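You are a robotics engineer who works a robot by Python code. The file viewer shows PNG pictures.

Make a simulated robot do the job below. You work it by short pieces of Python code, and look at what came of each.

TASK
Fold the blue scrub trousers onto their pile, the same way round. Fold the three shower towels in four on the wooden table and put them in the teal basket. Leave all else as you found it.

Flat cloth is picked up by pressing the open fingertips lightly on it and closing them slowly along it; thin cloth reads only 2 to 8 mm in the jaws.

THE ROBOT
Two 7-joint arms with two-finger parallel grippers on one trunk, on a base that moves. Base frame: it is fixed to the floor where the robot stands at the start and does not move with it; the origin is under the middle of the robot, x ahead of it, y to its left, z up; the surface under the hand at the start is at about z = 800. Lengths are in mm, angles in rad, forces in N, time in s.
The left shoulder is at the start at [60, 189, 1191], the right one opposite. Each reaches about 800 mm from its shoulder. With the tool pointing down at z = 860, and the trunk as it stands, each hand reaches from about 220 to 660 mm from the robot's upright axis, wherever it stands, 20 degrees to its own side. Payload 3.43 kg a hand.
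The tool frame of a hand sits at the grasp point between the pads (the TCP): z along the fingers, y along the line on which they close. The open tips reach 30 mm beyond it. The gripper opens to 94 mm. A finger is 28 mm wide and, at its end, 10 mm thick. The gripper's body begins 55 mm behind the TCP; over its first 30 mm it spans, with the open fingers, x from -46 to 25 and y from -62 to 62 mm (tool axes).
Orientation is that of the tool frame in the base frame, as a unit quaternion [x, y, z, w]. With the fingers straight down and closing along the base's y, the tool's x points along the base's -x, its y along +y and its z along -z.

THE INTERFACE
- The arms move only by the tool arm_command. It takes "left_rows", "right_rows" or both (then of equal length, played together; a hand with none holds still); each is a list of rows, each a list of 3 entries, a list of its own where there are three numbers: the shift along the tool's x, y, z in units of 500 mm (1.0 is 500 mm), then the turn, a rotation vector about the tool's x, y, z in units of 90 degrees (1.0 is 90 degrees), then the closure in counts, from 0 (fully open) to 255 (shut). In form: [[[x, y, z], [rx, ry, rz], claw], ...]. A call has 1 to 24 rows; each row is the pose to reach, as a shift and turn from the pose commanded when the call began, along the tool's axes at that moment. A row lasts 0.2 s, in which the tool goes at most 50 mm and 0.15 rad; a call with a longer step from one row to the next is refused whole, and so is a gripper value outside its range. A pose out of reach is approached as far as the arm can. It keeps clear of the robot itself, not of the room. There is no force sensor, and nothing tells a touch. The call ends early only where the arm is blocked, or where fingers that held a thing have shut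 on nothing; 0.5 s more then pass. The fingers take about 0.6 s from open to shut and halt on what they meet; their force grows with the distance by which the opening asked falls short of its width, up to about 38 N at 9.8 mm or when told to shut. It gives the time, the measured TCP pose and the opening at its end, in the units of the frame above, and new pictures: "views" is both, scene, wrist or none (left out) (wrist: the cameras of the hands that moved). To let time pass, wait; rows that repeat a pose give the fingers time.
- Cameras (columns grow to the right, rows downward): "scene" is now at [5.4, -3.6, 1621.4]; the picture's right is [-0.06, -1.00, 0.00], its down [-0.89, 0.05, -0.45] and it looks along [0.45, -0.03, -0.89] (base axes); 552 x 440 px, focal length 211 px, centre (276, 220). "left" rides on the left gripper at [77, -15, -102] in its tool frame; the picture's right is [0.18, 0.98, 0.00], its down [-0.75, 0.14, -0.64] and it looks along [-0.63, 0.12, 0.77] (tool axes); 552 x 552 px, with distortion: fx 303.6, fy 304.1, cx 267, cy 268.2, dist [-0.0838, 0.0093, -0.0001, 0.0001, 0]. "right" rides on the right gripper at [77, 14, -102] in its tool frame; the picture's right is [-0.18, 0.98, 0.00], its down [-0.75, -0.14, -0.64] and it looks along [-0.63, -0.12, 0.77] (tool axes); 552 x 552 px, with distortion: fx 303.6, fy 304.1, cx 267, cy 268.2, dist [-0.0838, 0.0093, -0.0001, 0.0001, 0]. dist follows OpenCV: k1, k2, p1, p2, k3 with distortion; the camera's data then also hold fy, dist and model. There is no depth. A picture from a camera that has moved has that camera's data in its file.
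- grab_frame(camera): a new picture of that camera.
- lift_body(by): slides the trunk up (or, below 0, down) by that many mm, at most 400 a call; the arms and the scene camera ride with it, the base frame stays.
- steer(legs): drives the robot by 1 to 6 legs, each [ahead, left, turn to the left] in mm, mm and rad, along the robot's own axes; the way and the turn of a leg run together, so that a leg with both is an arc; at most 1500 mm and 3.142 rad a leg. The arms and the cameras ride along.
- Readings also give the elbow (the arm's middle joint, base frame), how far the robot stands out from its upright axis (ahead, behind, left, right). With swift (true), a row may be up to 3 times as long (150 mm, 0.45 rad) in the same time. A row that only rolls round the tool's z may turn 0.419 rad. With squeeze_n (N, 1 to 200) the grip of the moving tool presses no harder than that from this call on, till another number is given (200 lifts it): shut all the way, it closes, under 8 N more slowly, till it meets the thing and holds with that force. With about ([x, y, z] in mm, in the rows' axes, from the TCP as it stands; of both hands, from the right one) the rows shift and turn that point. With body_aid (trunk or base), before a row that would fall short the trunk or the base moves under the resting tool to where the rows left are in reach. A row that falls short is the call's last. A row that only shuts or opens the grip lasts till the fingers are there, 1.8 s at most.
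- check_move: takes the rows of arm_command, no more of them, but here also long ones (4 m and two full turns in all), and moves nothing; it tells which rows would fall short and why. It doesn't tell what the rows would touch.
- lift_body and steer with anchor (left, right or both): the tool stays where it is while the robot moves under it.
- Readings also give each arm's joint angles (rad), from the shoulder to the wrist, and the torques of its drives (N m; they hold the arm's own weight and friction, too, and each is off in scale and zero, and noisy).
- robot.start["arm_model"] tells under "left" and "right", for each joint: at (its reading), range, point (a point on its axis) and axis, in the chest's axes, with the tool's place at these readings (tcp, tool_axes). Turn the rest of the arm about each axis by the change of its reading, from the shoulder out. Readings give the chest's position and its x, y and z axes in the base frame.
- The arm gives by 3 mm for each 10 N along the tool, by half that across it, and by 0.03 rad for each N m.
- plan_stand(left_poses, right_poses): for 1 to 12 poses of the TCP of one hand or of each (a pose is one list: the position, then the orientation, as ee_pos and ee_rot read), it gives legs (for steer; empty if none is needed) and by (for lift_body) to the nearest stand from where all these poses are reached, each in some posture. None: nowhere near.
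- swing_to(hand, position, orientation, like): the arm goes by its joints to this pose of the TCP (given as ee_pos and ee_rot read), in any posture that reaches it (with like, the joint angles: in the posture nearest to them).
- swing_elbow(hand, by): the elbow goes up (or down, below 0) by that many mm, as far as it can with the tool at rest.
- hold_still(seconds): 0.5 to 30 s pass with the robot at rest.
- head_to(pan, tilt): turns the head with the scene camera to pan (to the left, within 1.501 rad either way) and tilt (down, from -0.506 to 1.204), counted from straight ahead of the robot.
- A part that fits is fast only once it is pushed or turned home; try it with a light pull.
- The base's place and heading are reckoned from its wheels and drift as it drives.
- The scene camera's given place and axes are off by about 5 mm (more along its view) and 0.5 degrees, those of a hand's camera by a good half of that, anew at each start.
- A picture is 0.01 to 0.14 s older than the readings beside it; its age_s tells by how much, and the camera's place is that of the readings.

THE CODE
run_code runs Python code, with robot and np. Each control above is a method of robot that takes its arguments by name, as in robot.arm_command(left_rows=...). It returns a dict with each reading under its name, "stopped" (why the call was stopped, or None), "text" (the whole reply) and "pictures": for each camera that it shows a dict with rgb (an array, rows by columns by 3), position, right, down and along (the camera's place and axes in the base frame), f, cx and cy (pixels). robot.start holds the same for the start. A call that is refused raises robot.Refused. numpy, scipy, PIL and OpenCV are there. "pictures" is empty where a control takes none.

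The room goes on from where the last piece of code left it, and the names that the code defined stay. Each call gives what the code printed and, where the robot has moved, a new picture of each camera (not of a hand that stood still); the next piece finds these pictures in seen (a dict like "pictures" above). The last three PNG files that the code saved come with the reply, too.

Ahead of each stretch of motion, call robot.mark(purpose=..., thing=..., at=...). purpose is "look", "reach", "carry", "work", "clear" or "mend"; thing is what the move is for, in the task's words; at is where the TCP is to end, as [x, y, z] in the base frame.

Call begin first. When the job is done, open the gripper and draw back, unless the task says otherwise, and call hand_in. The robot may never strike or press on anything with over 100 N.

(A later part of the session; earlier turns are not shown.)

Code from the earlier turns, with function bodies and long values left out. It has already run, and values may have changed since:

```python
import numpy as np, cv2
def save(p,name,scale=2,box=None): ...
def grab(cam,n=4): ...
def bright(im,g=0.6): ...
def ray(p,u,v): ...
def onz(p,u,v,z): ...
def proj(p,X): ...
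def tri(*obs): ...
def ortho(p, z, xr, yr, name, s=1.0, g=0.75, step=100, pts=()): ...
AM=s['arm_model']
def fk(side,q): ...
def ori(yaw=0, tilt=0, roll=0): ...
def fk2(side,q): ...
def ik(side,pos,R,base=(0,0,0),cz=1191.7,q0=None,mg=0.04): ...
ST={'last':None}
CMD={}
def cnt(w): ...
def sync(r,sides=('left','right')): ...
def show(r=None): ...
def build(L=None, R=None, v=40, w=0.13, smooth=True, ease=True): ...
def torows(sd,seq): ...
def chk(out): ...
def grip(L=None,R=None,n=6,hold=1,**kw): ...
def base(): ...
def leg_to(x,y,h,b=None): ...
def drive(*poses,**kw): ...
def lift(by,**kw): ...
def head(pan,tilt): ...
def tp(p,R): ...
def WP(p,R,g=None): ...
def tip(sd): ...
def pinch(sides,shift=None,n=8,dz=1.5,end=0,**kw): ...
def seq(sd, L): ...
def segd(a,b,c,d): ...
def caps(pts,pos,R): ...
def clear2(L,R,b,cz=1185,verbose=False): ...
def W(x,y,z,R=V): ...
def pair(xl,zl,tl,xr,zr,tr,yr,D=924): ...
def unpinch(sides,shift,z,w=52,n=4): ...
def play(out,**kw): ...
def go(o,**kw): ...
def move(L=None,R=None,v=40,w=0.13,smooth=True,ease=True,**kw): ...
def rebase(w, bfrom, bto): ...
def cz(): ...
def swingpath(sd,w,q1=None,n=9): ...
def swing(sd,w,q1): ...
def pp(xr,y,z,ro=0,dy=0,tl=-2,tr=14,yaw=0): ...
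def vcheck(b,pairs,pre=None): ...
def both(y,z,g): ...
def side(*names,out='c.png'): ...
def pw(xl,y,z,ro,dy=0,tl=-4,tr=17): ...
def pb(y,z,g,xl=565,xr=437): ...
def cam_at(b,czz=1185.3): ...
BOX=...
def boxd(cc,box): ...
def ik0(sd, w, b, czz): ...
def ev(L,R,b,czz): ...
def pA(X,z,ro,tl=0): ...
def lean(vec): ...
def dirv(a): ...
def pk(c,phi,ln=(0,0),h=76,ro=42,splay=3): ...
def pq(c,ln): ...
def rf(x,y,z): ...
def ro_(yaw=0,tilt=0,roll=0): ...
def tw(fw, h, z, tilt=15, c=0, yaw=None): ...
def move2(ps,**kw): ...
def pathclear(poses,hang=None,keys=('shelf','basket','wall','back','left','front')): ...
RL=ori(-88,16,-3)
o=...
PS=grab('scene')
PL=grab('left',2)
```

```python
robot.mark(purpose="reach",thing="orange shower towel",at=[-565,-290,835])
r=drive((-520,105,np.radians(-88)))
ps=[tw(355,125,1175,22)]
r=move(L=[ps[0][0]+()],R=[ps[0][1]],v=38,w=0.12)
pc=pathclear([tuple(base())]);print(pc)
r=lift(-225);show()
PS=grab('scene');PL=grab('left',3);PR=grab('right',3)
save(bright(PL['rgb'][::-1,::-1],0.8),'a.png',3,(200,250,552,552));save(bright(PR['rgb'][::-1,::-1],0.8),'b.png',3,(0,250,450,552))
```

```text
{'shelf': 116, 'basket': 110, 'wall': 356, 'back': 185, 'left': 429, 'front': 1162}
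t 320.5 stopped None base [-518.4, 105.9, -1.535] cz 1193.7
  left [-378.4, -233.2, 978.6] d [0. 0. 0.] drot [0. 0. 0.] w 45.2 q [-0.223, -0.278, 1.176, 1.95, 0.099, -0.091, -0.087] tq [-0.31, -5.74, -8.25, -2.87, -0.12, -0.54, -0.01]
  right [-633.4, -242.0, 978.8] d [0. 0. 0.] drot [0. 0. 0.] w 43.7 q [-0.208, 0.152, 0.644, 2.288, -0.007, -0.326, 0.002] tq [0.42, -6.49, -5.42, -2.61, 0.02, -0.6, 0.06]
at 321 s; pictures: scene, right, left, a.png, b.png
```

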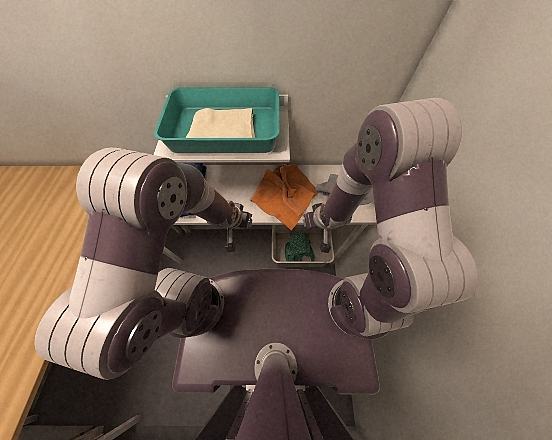

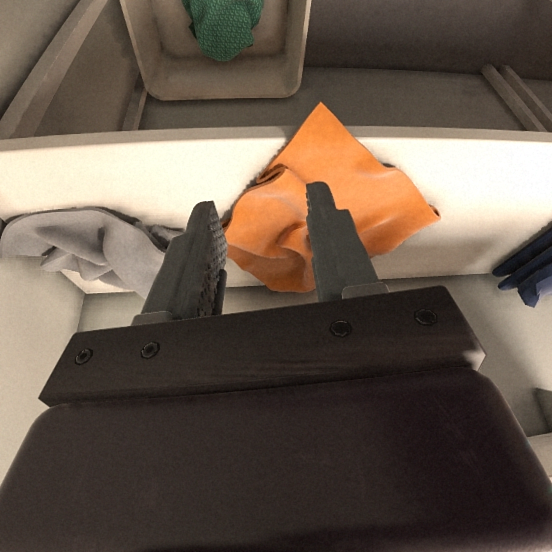

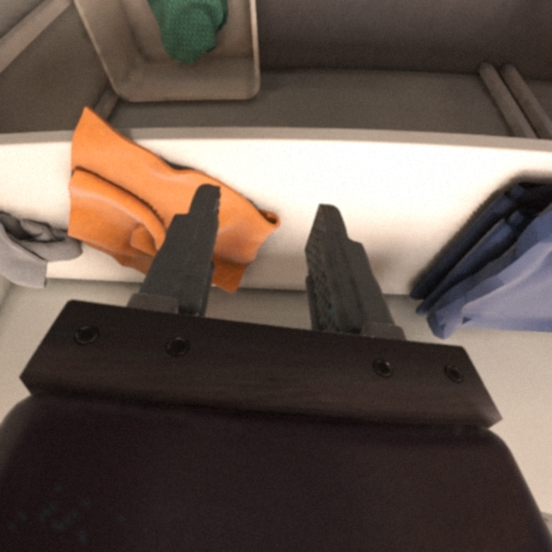

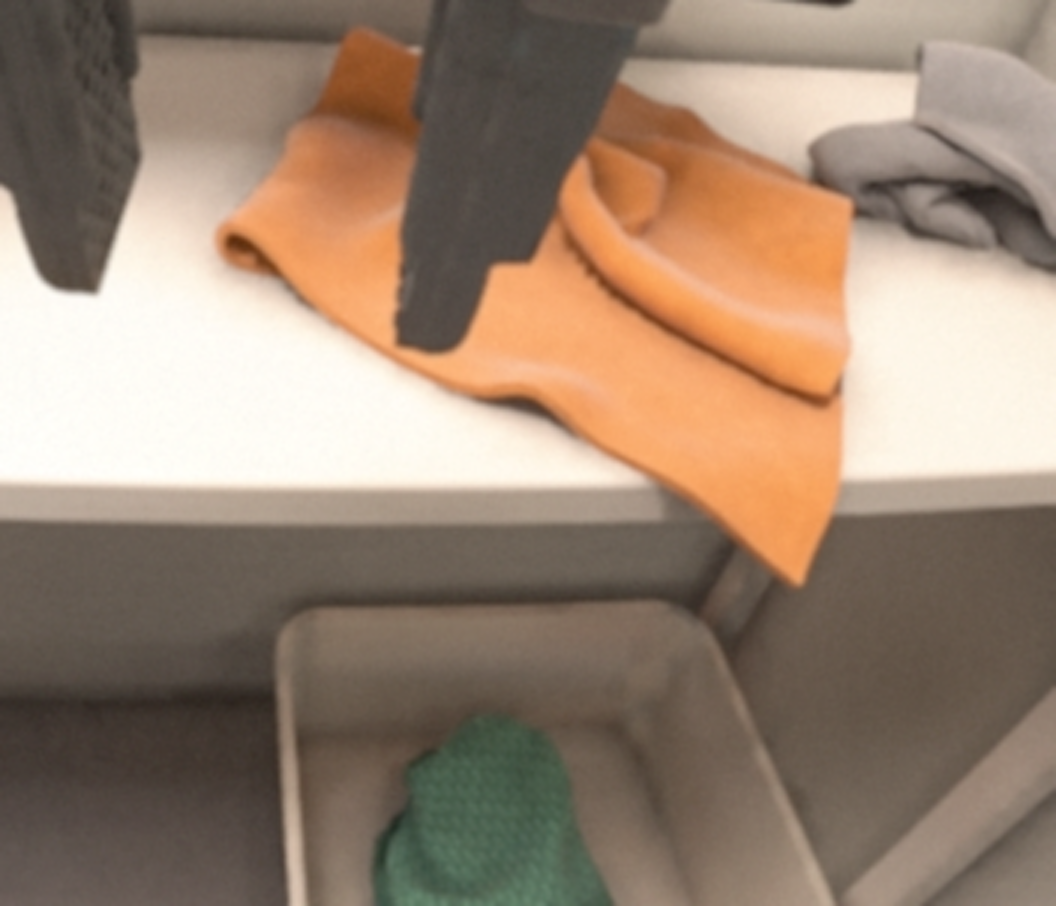

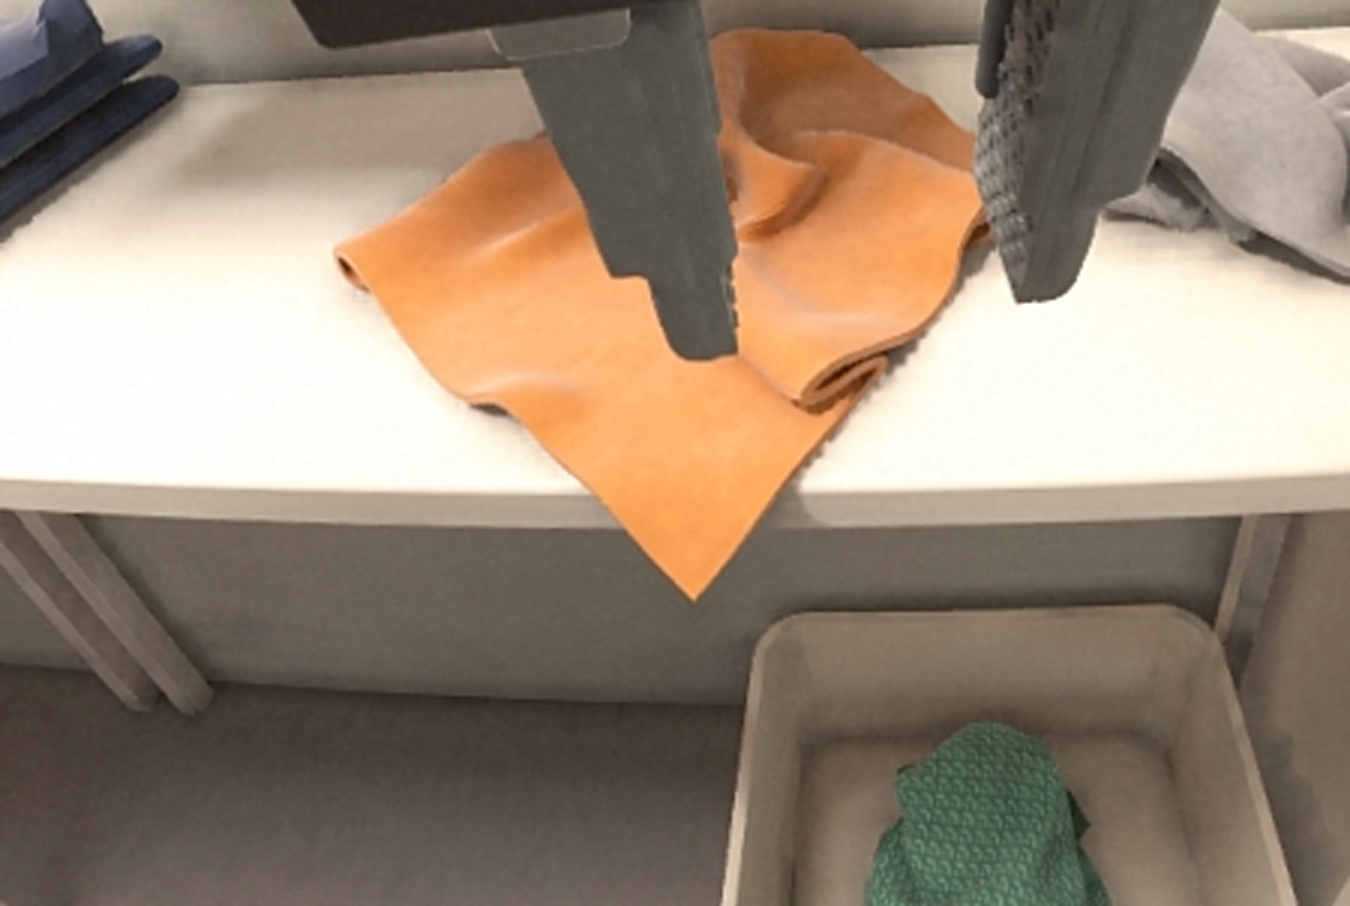

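```python
print(tri((PL,86,106),(PR,321,101)))
ortho(PR,804,(-720,-360),(-560,-240),'t1.png',2.2,step=50,g=0.9);ortho(PL,804,(-720,-360),(-560,-240),'t2.png',2.2,step=50,g=0.9);side('t1.png','t2.png')
```

```text
(array([-565.6, -292.1,  784.3]), [0.3, 0.3])
at 321 s; pictures: c.png
```

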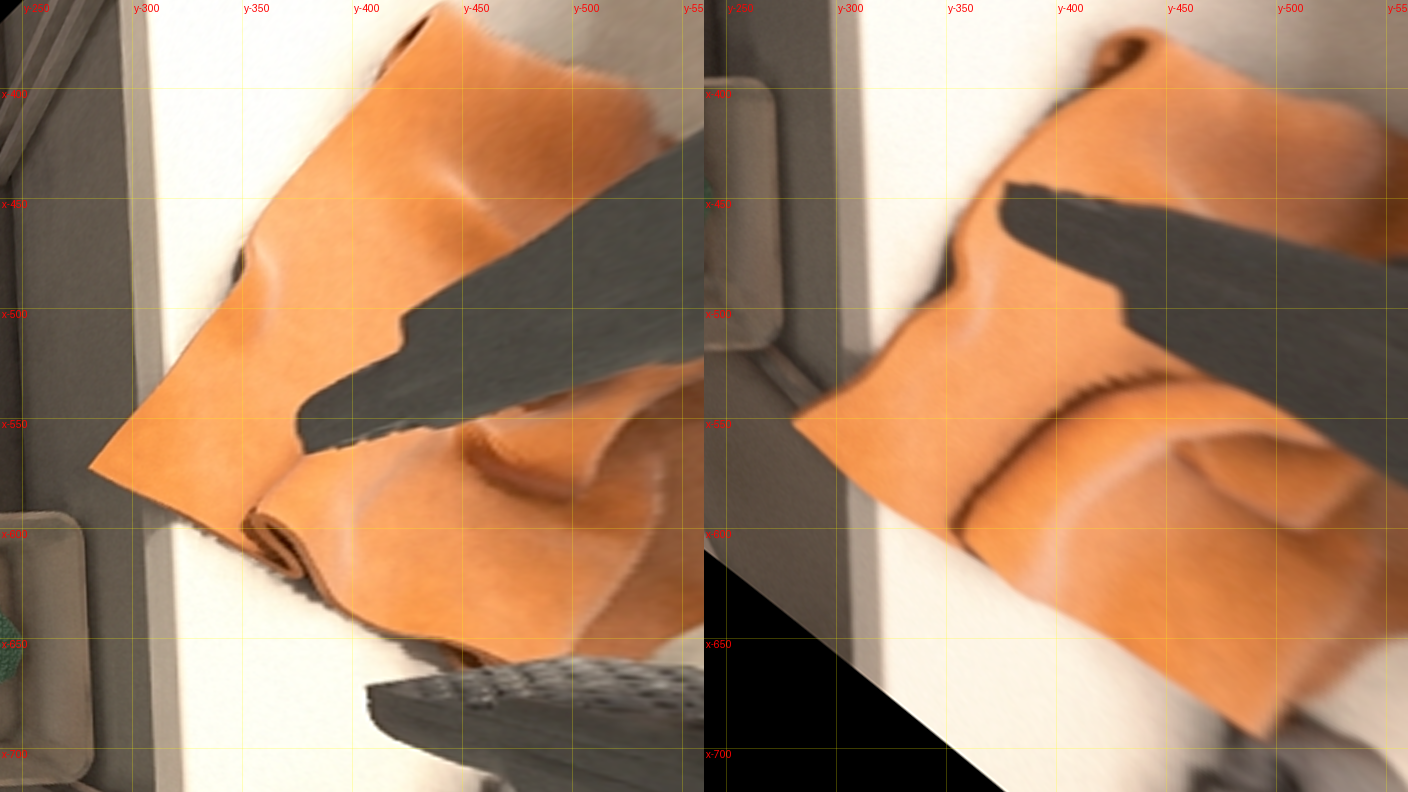

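```python
show()
```

```text
t 320.5 stopped None base [-518.4, 105.9, -1.535] cz 1193.7
  left [-378.4, -233.2, 978.6] d [0. 0. 0.] drot [0. 0. 0.] w 45.2 q [-0.223, -0.278, 1.176, 1.95, 0.099, -0.091, -0.087] tq [-0.31, -5.74, -8.25, -2.87, -0.12, -0.54, -0.01]
  right [-633.4, -242.0, 978.8] d [0. 0. 0.] drot [0. 0. 0.] w 43.7 q [-0.208, 0.152, 0.644, 2.288, -0.007, -0.326, 0.002] tq [0.42, -6.49, -5.42, -2.61, 0.02, -0.6, 0.06]
at 321 s; pictures: none, as the robot has not moved
```

```python
PS=grab('scene',4);PL=grab('left',4);PR=grab('right',4)
save(bright(PS['rgb'],0.7),'s.png',2)
save(bright(PL['rgb'],0.7),'t1.png',1.5);save(bright(PR['rgb'],0.7),'t2.png',1.5);side('t1.png','t2.png',out='h.png')
ortho(PS,803,(-1000,-300),(-680,-200),'o.png',s=1.6,g=0.65,step=50)
```

```text
(cam, n=4)
at 321 s; pictures: s.png, h.png, o.png
```

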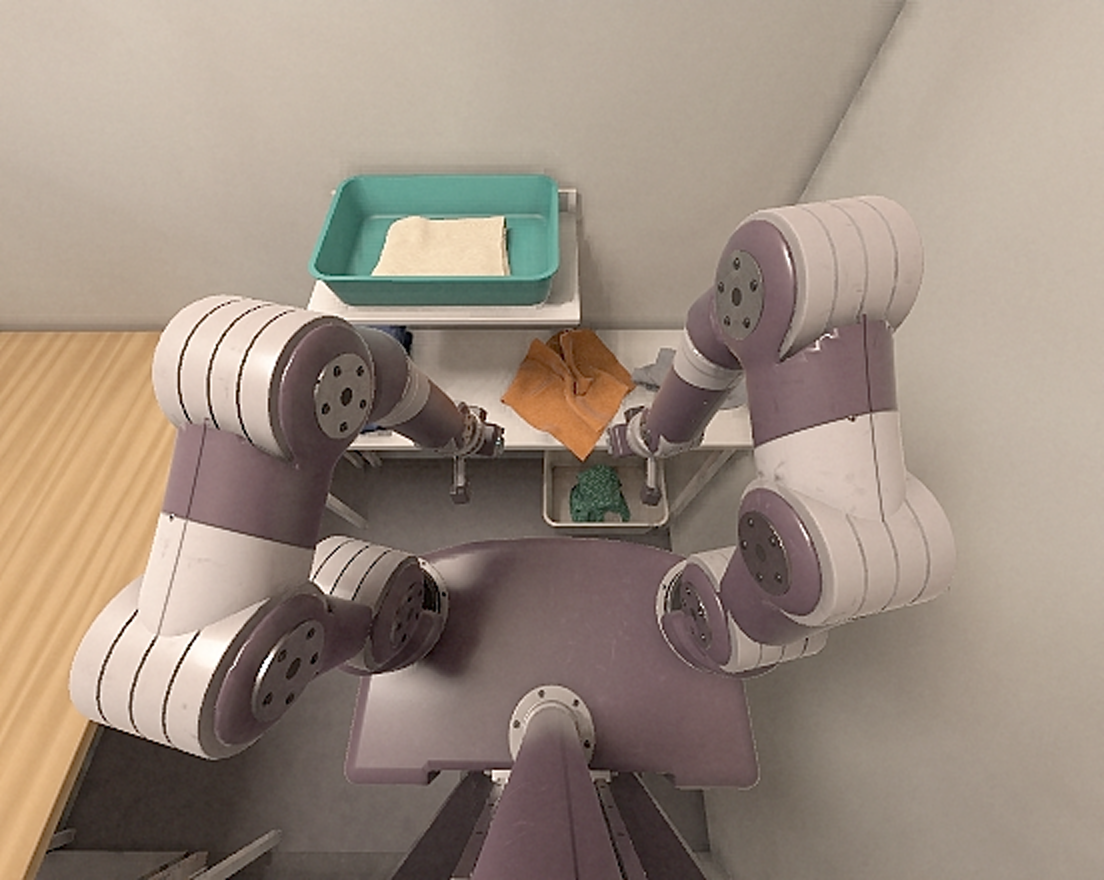

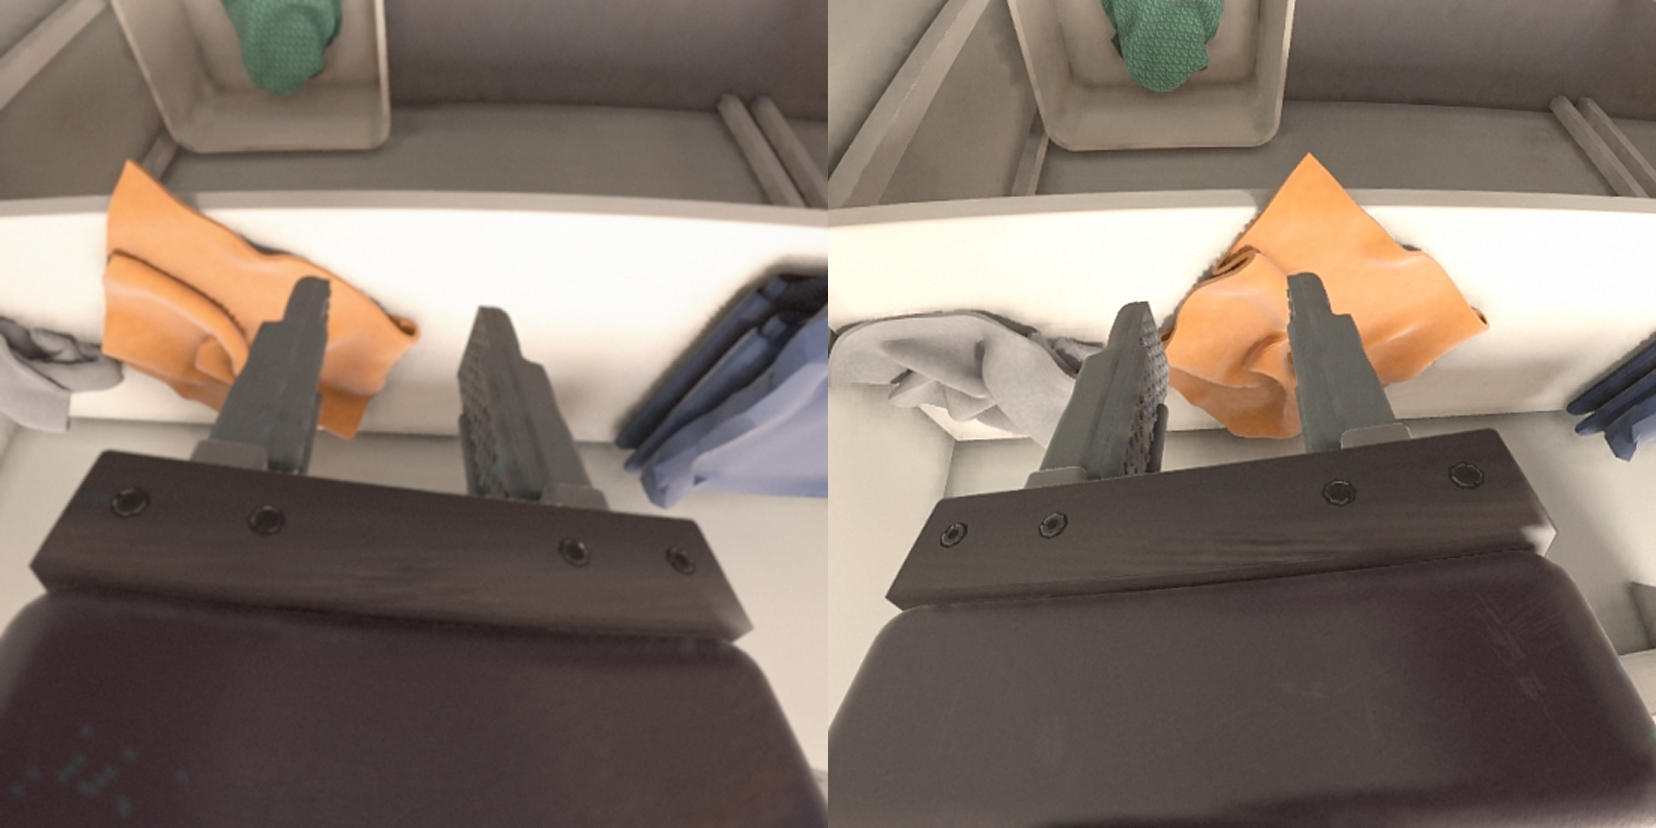

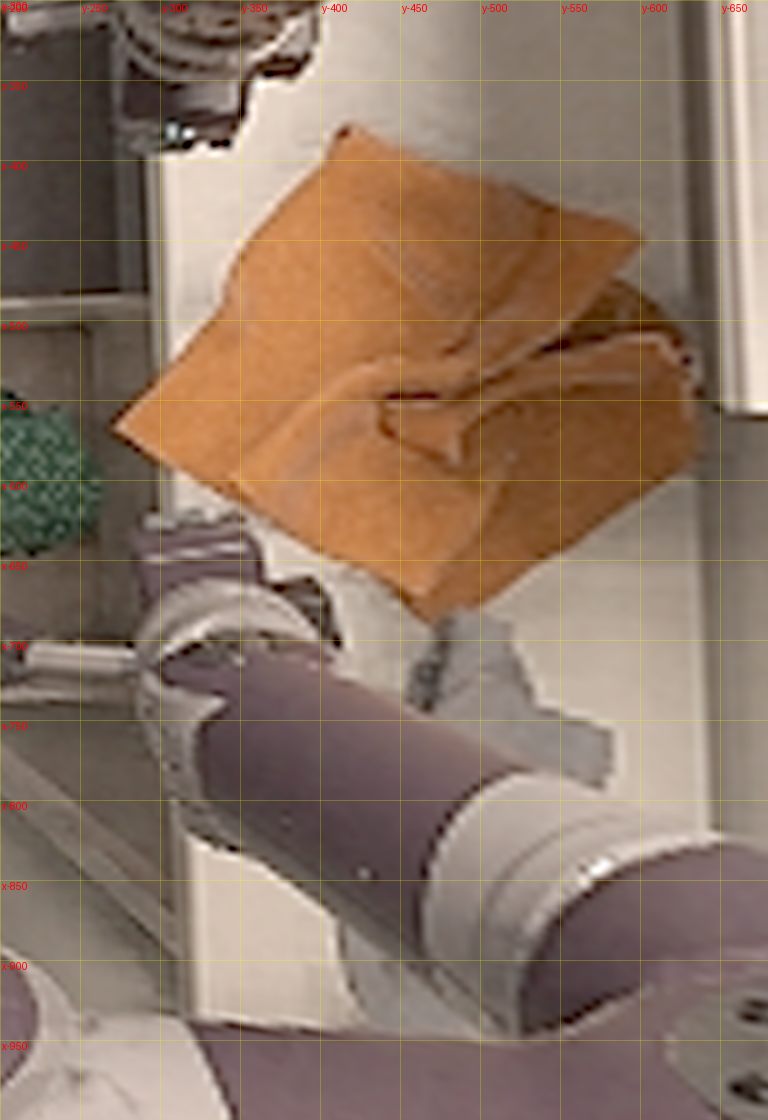

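```python
print(BOX)
ortho(PR,803,(-680,-440),(-440,-240),'t1.png',s=3.5,g=1.0,step=20)
ortho(PL,803,(-680,-440),(-440,-240),'t2.png',s=3.5,g=1.0,step=20);side('t1.png','t2.png',out='o.png')
```

```text
{'shelf': ([-555, -625, 1098], [-117, -355, 1122]), 'basket': ([-515, -620, 1120], [-145, -365, 1200]), 'wall': ([-2000, -900, 0], [2000, -618, 3000]), 'back': ([-1500, -900, 0], [-960, 900, 3000]), 'left': ([-1500, 595, 0], [1500, 900, 3000]), 'front': ([912, -900, 0], [1500, 900, 3000])}
at 321 s; pictures: o.png
```

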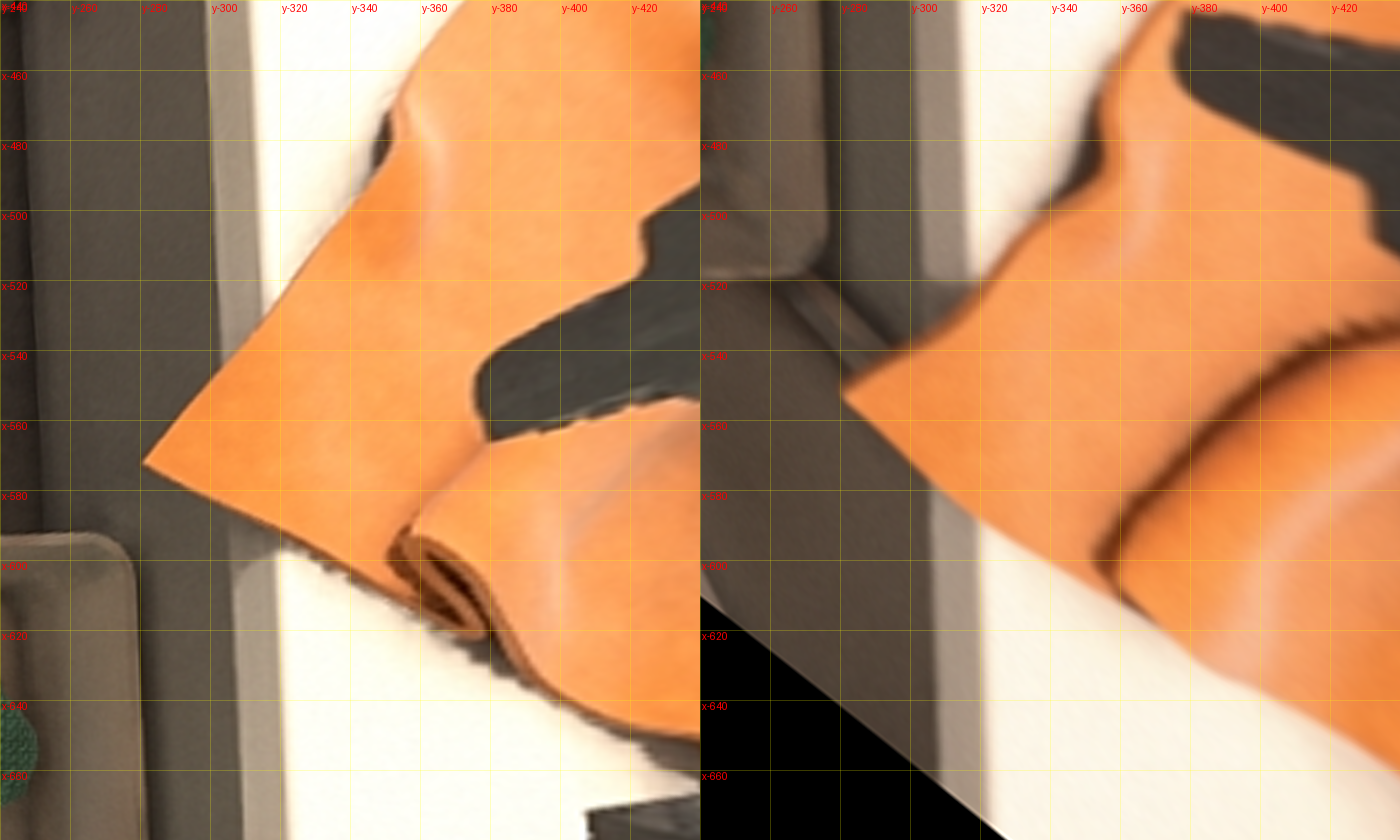

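```python
b=base();bd=(b[0],b[1],np.degrees(b[2]))
Lw=[WP((-470,-285,905),ori(-112,17),40),WP((-545,-318,855),ori(-100,17),38),WP((-561,-329,826),ori(-88,18),38)]
Rw=[WP((-690,-245,975),ro_(0,22),44),WP(rf(335,-215,995),ro_(-6,24),44),WP(rf(335,-225,1000),ro_(-8,25),44)]
for l,r_ in zip(Lw,Rw): print(ev(l,r_,bd,cz()))
Lf=WP((-561,-333,803.5),ori(-88,18),38);print(ev(Lf,Rw[-1],bd,cz()))
for w in Rw:
    q,e,pts=ik0('right',w,b,cz());print(q.round(2),boxd(caps(pts,w[0],w[1]),BOX['back']))
o=build(L=Lw,R=Rw);print(len(o['left']),chk(o))
```

```text
{'err': [0, 0], 'arms': 113, 'shelf': 78, 'wall': 313, 'q': [[0.0, -0.1, -0.0], [0.0, -0.2, -0.0]]}
{'err': [0, 0], 'arms': 80, 'shelf': 61, 'wall': 288, 'q': [[-0.6, 0.2, 1.0], [0.0, -0.2, -0.0]]}
{'err': [0, 0], 'arms': 66, 'shelf': 65, 'wall': 277, 'q': [[-0.8, 0.3, 1.4], [0.0, -0.2, -0.0]]}
{'err': [0, 0], 'arms': 71, 'shelf': 69, 'wall': 273, 'q': [[-0.8, 0.3, 1.4], [0.0, -0.2, -0.0]]}
[-0.03  0.    0.66  2.34  0.04 -0.24 -0.02] 184.77641509136197
[ 0.09 -0.09  0.63  2.42  0.03 -0.23 -0.01] 171.75124858615732
[ 0.12 -0.1   0.62  2.43  0.03 -0.24 -0.01] 163.52101466108024
8 every row is in reach
at 321 s; pictures: scene
```

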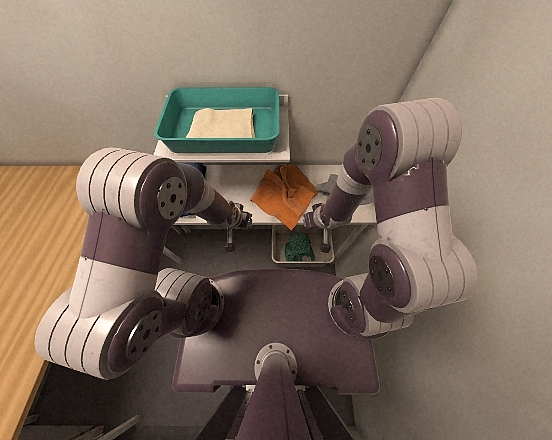

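```python
Lw=[WP((-470,-283,905),ori(-112,10),40),WP((-540,-314,858),ori(-108,12),38),WP((-561,-329,826),ori(-86,16),38)]
for l,r_ in zip(Lw,Rw): print(ev(l,r_,bd,cz()))
robot.mark(purpose='reach',thing='orange shower towel',at=[float(a) for a in WP((-561,-333,803.5),ori(-86,16))[0]])
move(L=Lw,R=Rw,v=38,w=0.11);show()
PL=grab('left',3);PR=grab('right',4)
ortho(PL,803,(-680,-440),(-440,-240),'o.png',s=3.5,g=1.0,step=20,pts=[(-561,-333),(-561+24,-331),(-561-24,-335)])
```

```text
{'err': [0, 0], 'arms': 110, 'shelf': 60, 'wall': 304, 'q': [[-0.0, 0.1, 0.0], [0.0, -0.2, -0.0]]}
{'err': [0, 0], 'arms': 94, 'shelf': 43, 'wall': 279, 'q': [[-0.3, 0.2, 0.5], [0.0, -0.2, -0.0]]}
{'err': [0, 0], 'arms': 67, 'shelf': 57, 'wall': 277, 'q': [[-0.7, 0.3, 1.4], [0.0, -0.2, -0.0]]}
t 323.5 stopped None base [-518.4, 105.9, -1.535] cz 1191.4
  left [-566.8, -321.4, 855.0] d [-5.2 -0.6  0.2] drot [-0.005  0.016 -0.012] w 39.1 q [-0.686, 0.644, 0.922, 1.154, -0.723, 0.257, 1.396] tq [-0.16, -14.64, -9.35, -2.61, -0.27, -0.21, 0.01]
  right [-730.3, -224.3, 1026.1] d [-0.3  0.  -1.1] drot [-0.001 -0.001 -0.003] w 43.7 q [0.133, -0.096, 0.602, 2.449, 0.016, -0.25, -0.003] tq [0.45, -4.94, -5.28, -2.98, -0.03, -0.57, 0.09]
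at 323 s; pictures: scene, right, left, o.png
```

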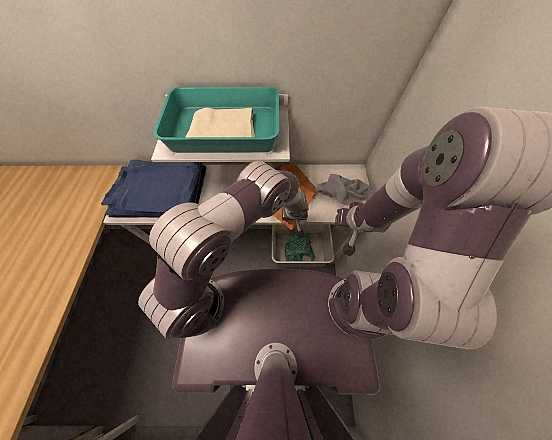

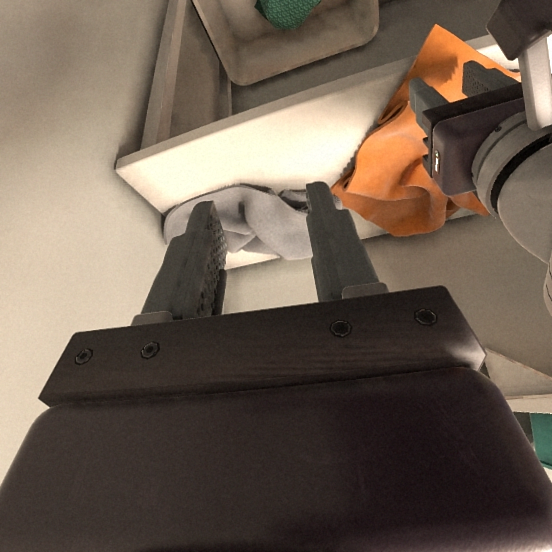

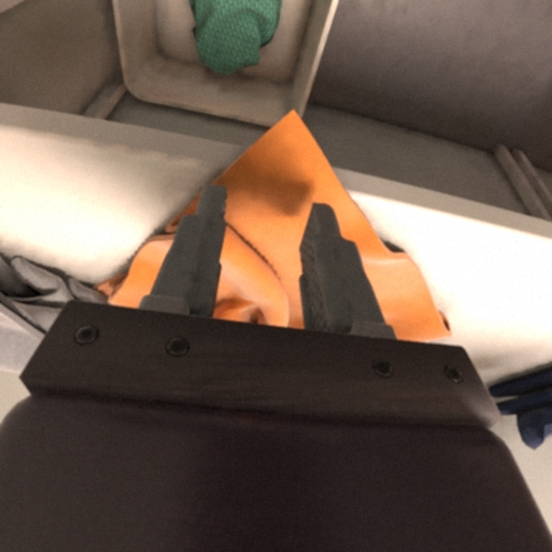

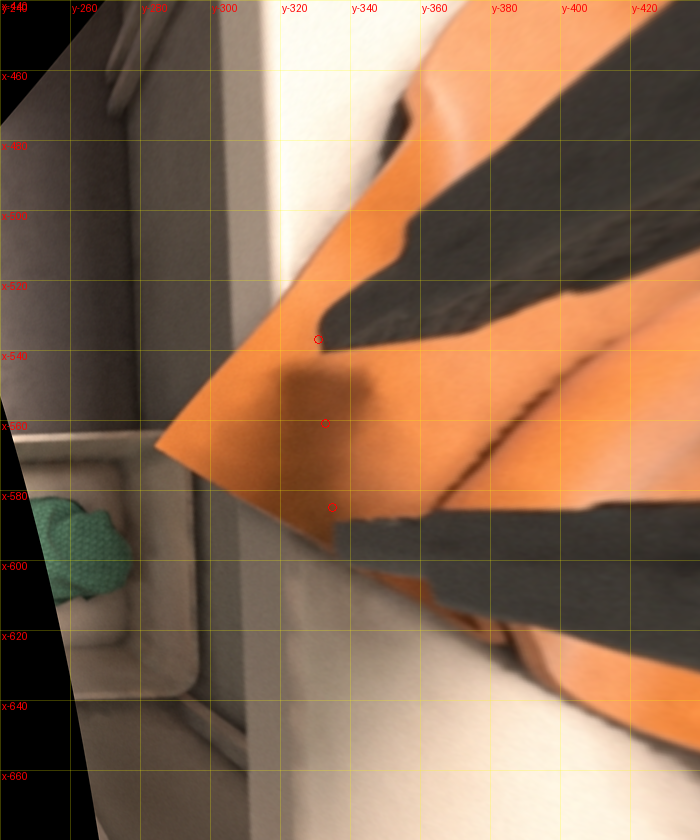

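```python
move(L=[WP((-560,-333,810),ori(-86,16),38),WP((-560,-333,803.5),ori(-86,16),38)],v=12);show()
pinch(['left'],n=6,dz=1.5);show()
robot.mark(purpose='carry',thing='orange shower towel',at=[float(a) for a in WP((-545,-300,880),ori(-92,16))[0]])
move(L=[WP((-556,-325,835),ori(-88,16),0),WP((-545,-300,880),ori(-94,15),0)],v=30);show()
```

```text
t 324.6 stopped None base [-518.4, 105.9, -1.535] cz 1191.3
  left [-567.1, -325.2, 835.2] d [-6.5 -0.4  2.9] drot [-0.002  0.014 -0.008] w 38.0 q [-0.681, 0.716, 0.925, 1.086, -0.738, 0.253, 1.41] tq [0.95, -12.91, -7.44, -2.16, -0.32, -0.19, 0.01]
  right [-730.2, -223.4, 1026.2] d [-0.2  0.9 -1. ] drot [-0.001 -0.001 -0.003] w 43.7 q [0.133, -0.096, 0.602, 2.449, 0.016, -0.251, -0.003] tq [0.46, -4.78, -5.37, -3.07, 0.0, -0.54, 0.07]
t 336.8 stopped None base [-518.4, 105.9, -1.535] cz 1191.2
  left [-566.7, -325.8, 835.7] d [-6.1 -1.   1.9] drot [ 0.     0.023 -0.01 ] w 3.2 q [-0.675, 0.714, 0.918, 1.096, -0.728, 0.243, 1.396] tq [0.57, -13.15, -8.49, -2.35, -0.19, -0.15, 0.04]
  right [-730.3, -223.7, 1026.3] d [-0.3  0.6 -0.9] drot [-0.001 -0.001 -0.003] w 43.7 q [0.133, -0.096, 0.602, 2.449, 0.016, -0.25, -0.003] tq [0.41, -4.57, -5.31, -3.07, -0.01, -0.59, 0.09]
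t 337.9 stopped None base [-518.4, 105.9, -1.535] cz 1191.2
  left [-548.3, -292.8, 908.9] d [-3.8 -0.5 -0.1] drot [-0.     0.02  -0.003] w 3.2 q [-0.668, 0.417, 0.894, 1.44, -0.668, 0.197, 1.206] tq [-0.44, -12.75, -9.36, -2.68, -0.14, -0.1, -0.12]
  right [-730.7, -223.8, 1026.7] d [-0.7  0.5 -0.5] drot [-0.001 -0.001 -0.003] w 43.7 q [0.136, -0.098, 0.6, 2.449, 0.01, -0.248, 0.0] tq [0.34, -4.85, -5.43, -2.97, 0.09, -0.6, 0.05]
at 338 s; pictures: scene, left
```

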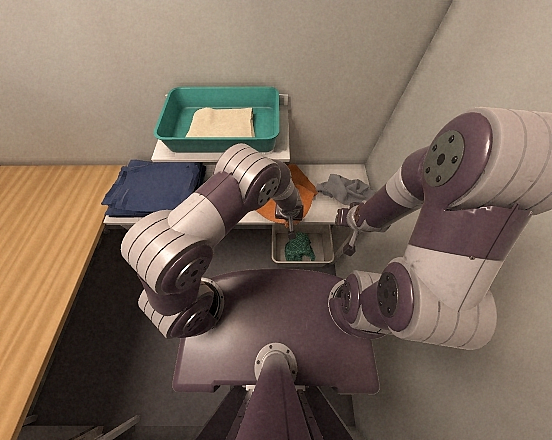

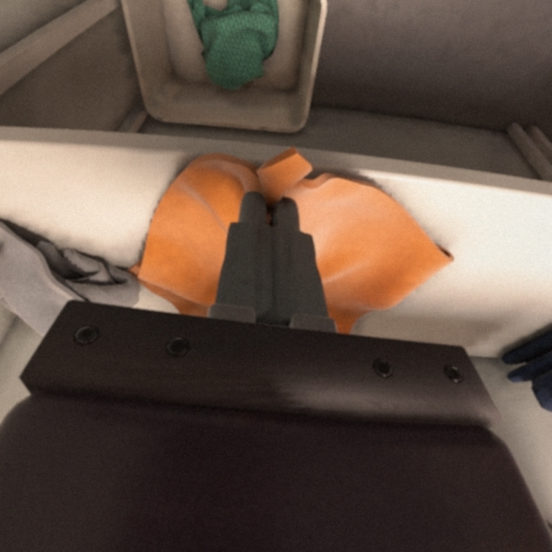

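```python
def aw(sd,fw,y,z,tilt,dyaw=0,g=None,roll=0):
    sg=1 if sd=='left' else -1;az=np.degrees(np.arctan2(y-sg*189,fw-60))
    return WP(rf(fw,y,z),ro_(az+dyaw,tilt,roll),g)
Lw=[aw('left',380,-5,980,12,12),aw('left',360,30,1110,12,0),aw('left',350,70,1230,14,0),aw('left',355,90,1290,16,0)]
for l in Lw: print(ev(l,CMD['right'],bd,cz()))
o=build(L=Lw,v=42);print(chk(o))
robot.mark(purpose='carry',thing='orange shower towel',at=[float(a) for a in Lw[-1][0]])
```

```text
{'err': [0, 0], 'arms': 92, 'shelf': 58, 'wall': 319, 'q': [[-0.2, 0.3, 0.4], [0.0, -0.2, -0.0]]}
{'err': [0, 0], 'arms': 157, 'shelf': 82, 'wall': 335, 'q': [[0.0, 0.6, -0.0], [0.0, -0.2, -0.0]]}
{'err': [17, 0], 'arms': 195, 'shelf': 117, 'wall': 353, 'q': [[0.0, 0.9, -0.0], [0.0, -0.2, -0.0]]}
{'err': [56, 0], 'arms': 207, 'shelf': 142, 'wall': 355, 'q': [[0.0, 0.9, -0.0], [0.0, -0.2, -0.0]]}
left hand would fall short: row 9, 10, 11 (row 9: joint 6 at its end (1 is at the shoulder); short by 12.0 mm and 0.017 rad; the last pose is in reach with the trunk moved by 100.0 mm; with body_aid the robot looks for a place from which the rows are in reach)
at 338 s; pictures: scene
```

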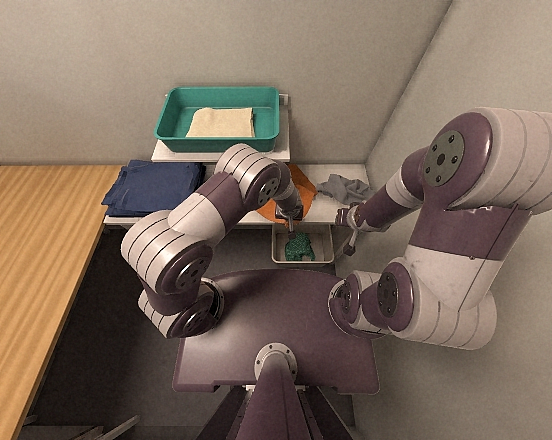

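```python
Lw=[aw('left',380,-5,980,12,12),aw('left',360,30,1110,16,0),aw('left',350,60,1220,26,0),aw('left',355,75,1280,36,0)]
for l in Lw: print(ev(l,CMD['right'],bd,cz()))
robot.mark(purpose='carry',thing='orange shower towel',at=[float(a) for a in Lw[-1][0]])
move(L=Lw,v=42);show()
PS=grab('scene',4);PL=grab('left',3);PR=grab('right',4)
save(bright(PS['rgb'],0.7),'s.png',2)
save(bright(PL['rgb'],0.8),'t1.png',1.4);save(bright(PR['rgb'],0.8),'t2.png',1.4);side('t1.png','t2.png',out='h.png')
```

```text
{'err': [0, 0], 'arms': 92, 'shelf': 58, 'wall': 319, 'q': [[-0.2, 0.3, 0.4], [0.0, -0.2, -0.0]]}
{'err': [0, 0], 'arms': 158, 'shelf': 88, 'wall': 341, 'q': [[0.0, 0.5, -0.0], [0.0, -0.2, -0.0]]}
{'err': [0, 0], 'arms': 187, 'shelf': 116, 'wall': 365, 'q': [[0.0, 0.7, -0.0], [0.0, -0.2, -0.0]]}
{'err': [0, 0], 'arms': 196, 'shelf': 137, 'wall': 362, 'q': [[0.0, 0.7, -0.0], [0.0, -0.2, -0.0]]}
t 340.5 stopped None base [-518.4, 105.9, -1.535] cz 1194.2
  left [-420.9, -230.6, 1302.1] d [ 4.1 -1.1 -2.2] drot [ 0.004  0.022 -0.006] w 3.1 q [-0.326, -0.323, -0.162, 2.307, 0.073, 0.689, -0.084] tq [-0.24, -2.81, -5.08, -6.04, -0.04, -0.73, -0.01]
  right [-730.5, -223.8, 1026.5] d [-0.5  0.5 -0.7] drot [-0.001 -0.001 -0.003] w 43.7 q [0.136, -0.122, 0.654, 2.417, 0.01, -0.244, -0.002] tq [0.36, -4.93, -5.64, -2.99, 0.01, -0.52, 0.07]
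at 346 s; pictures: scene, left, s.png, h.png
```

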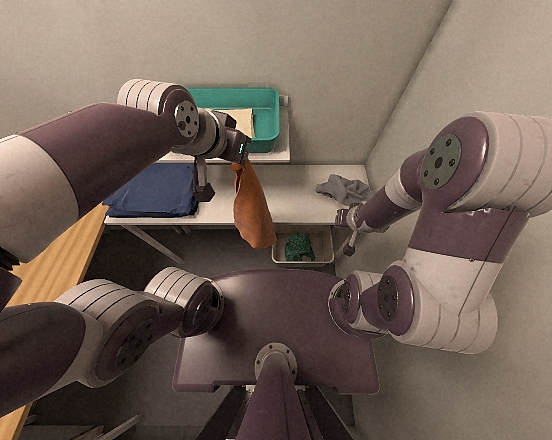

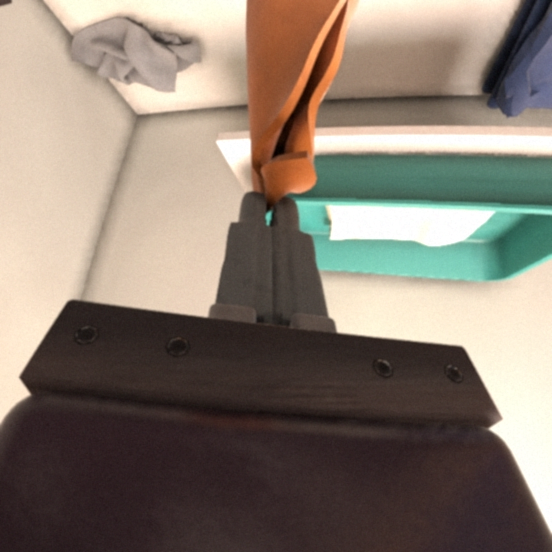

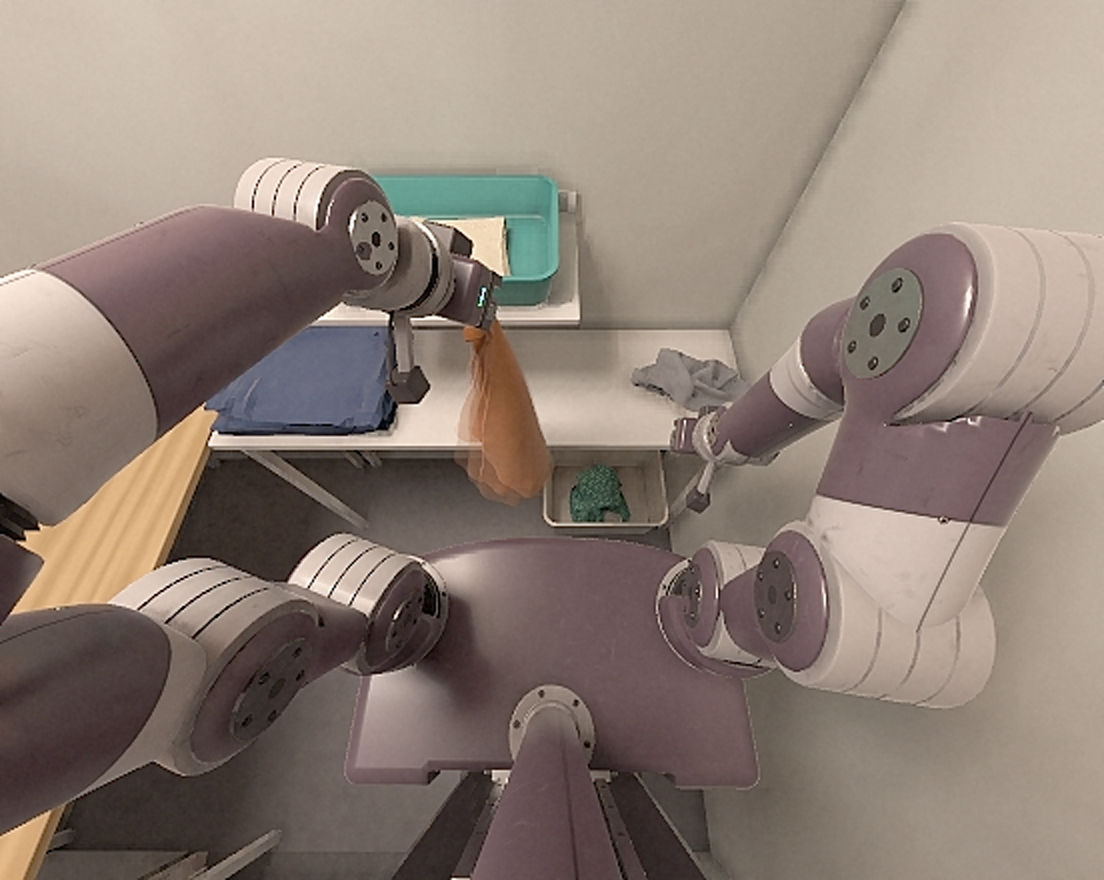

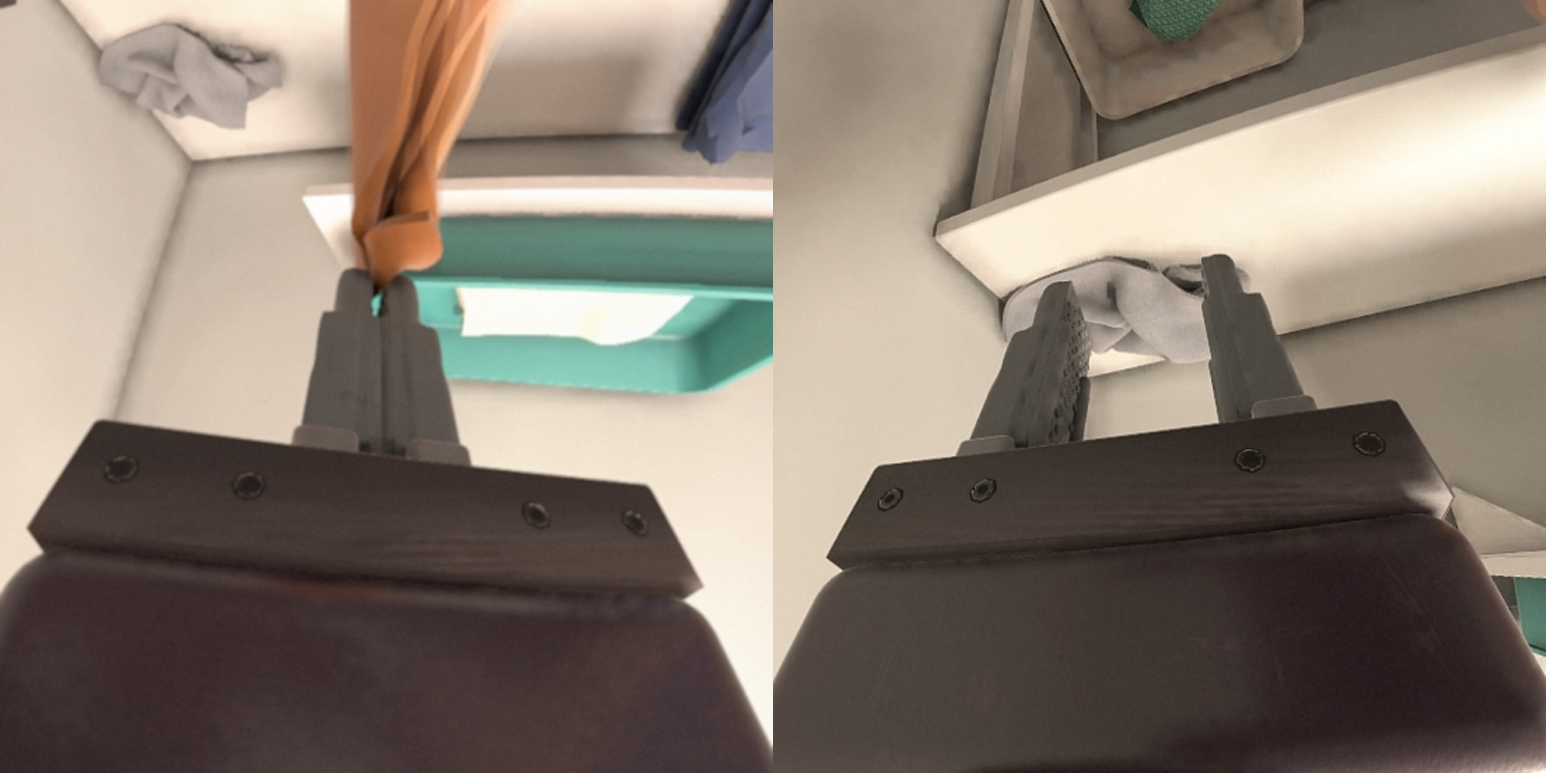

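```python
G0=dict(scene=PS,left=PL,right=PR)
PS=grab('scene',1);PL=grab('left',1)
save(bright(PS['rgb'],0.7),'t1.png',6,(205,150,305,270));save(bright(PL['rgb'],0.8),'t2.png',3,(200,0,400,240));side('t1.png','t2.png',out='a.png')
ortho(G0['scene'],815,(-980,-640),(-640,-340),'t1.png',s=2,g=0.8,step=50)
ortho(G0['left'],815,(-980,-640),(-640,-340),'t2.png',s=2,g=1.2,step=50);side('t1.png','t2.png',out='g.png')
```

```text
at 351 s; pictures: a.png, g.png
```

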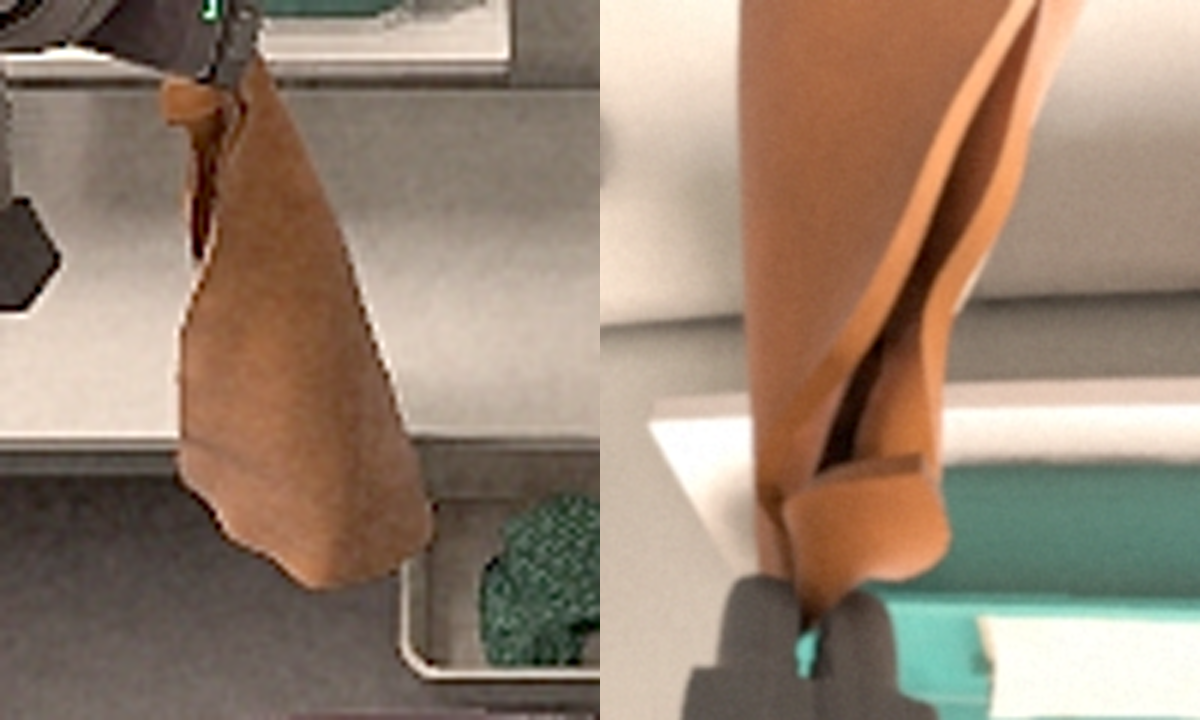

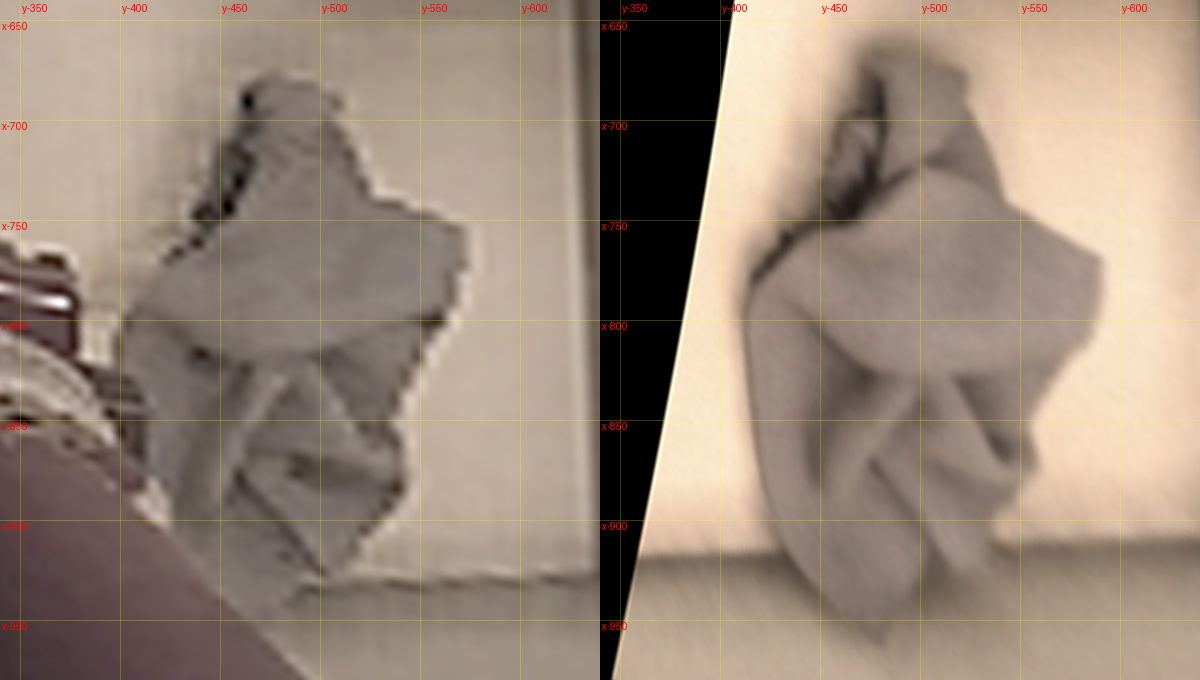

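```python
BOX['back']=([-1500,-900,0],[-912,900,3000])
P=[(-215,175,np.radians(-62)),(20,75,np.radians(2))]
print(pathclear(P,hang={'left':(480,70)}))
P2=[(-230,190,np.radians(-50)),(20,75,np.radians(2))]
print(pathclear(P2,hang={'left':(480,70)}))
print(ST['last']['text'][:1500])
print(AM['left']['range'])
```

```text
{'shelf': 39, 'basket': 49, 'wall': 302, 'back': 113, 'left': 221, 'front': 470}
{'shelf': 39, 'basket': 49, 'wall': 302, 'back': 113, 'left': 172, 'front': 470}
time: 340.5
left_ee_pos: [-420.9, -230.6, 1302.1]
left_ee_rot: [0.774, 0.552, -0.26, 0.171]
left_grip_width: 3.1
left_joint angles: [-0.326, -0.323, -0.162, 2.307, 0.073, 0.689, -0.084]
left_joint torques: [-0.24, -2.81, -5.08, -6.04, -0.04, -0.73, -0.01]
left_elbow: [-300.0, 142.0, 1501.0]
right_ee_pos: [-730.5, -223.8, 1026.5]
right_ee_rot: [0.726, 0.652, -0.161, 0.145]
right_grip_width: 43.7
right_joint angles: [0.136, -0.122, 0.654, 2.417, 0.01, -0.244, -0.002]
right_joint torques: [0.36, -4.93, -5.64, -2.99, 0.01, -0.52, 0.07]
right_elbow: [-712.8, -52.0, 1469.8]
left joints allow a turn about the tool's z of: [2.793, -2.967]
trunk travel left (down, up): [-762.0, 228.0]
robot x, y, heading: [-518.4, 105.9, -1.535]
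stands out: [370.0, 260.0, 280.0, 270.0]
chest position: [-517.7, 105.1, 1194.2]
chest axes: [[0.0376, -0.9993, -0.0004], [0.9993, 0.0376, 0.0001], [-0.0001, -0.0004, 1.0]]
head pan, tilt: [0.0, 1.1]
[[-2.25147, 2.25147], [-0.31416, 2.70526], [-0.45379, 1.65806], [0.03491, 2.56563], [-2.86234, 2.86234], [-2.00713, 0.95993], [-3.00197, 3.00197]]
at 351 s; pictures: none, as the robot has not moved
```

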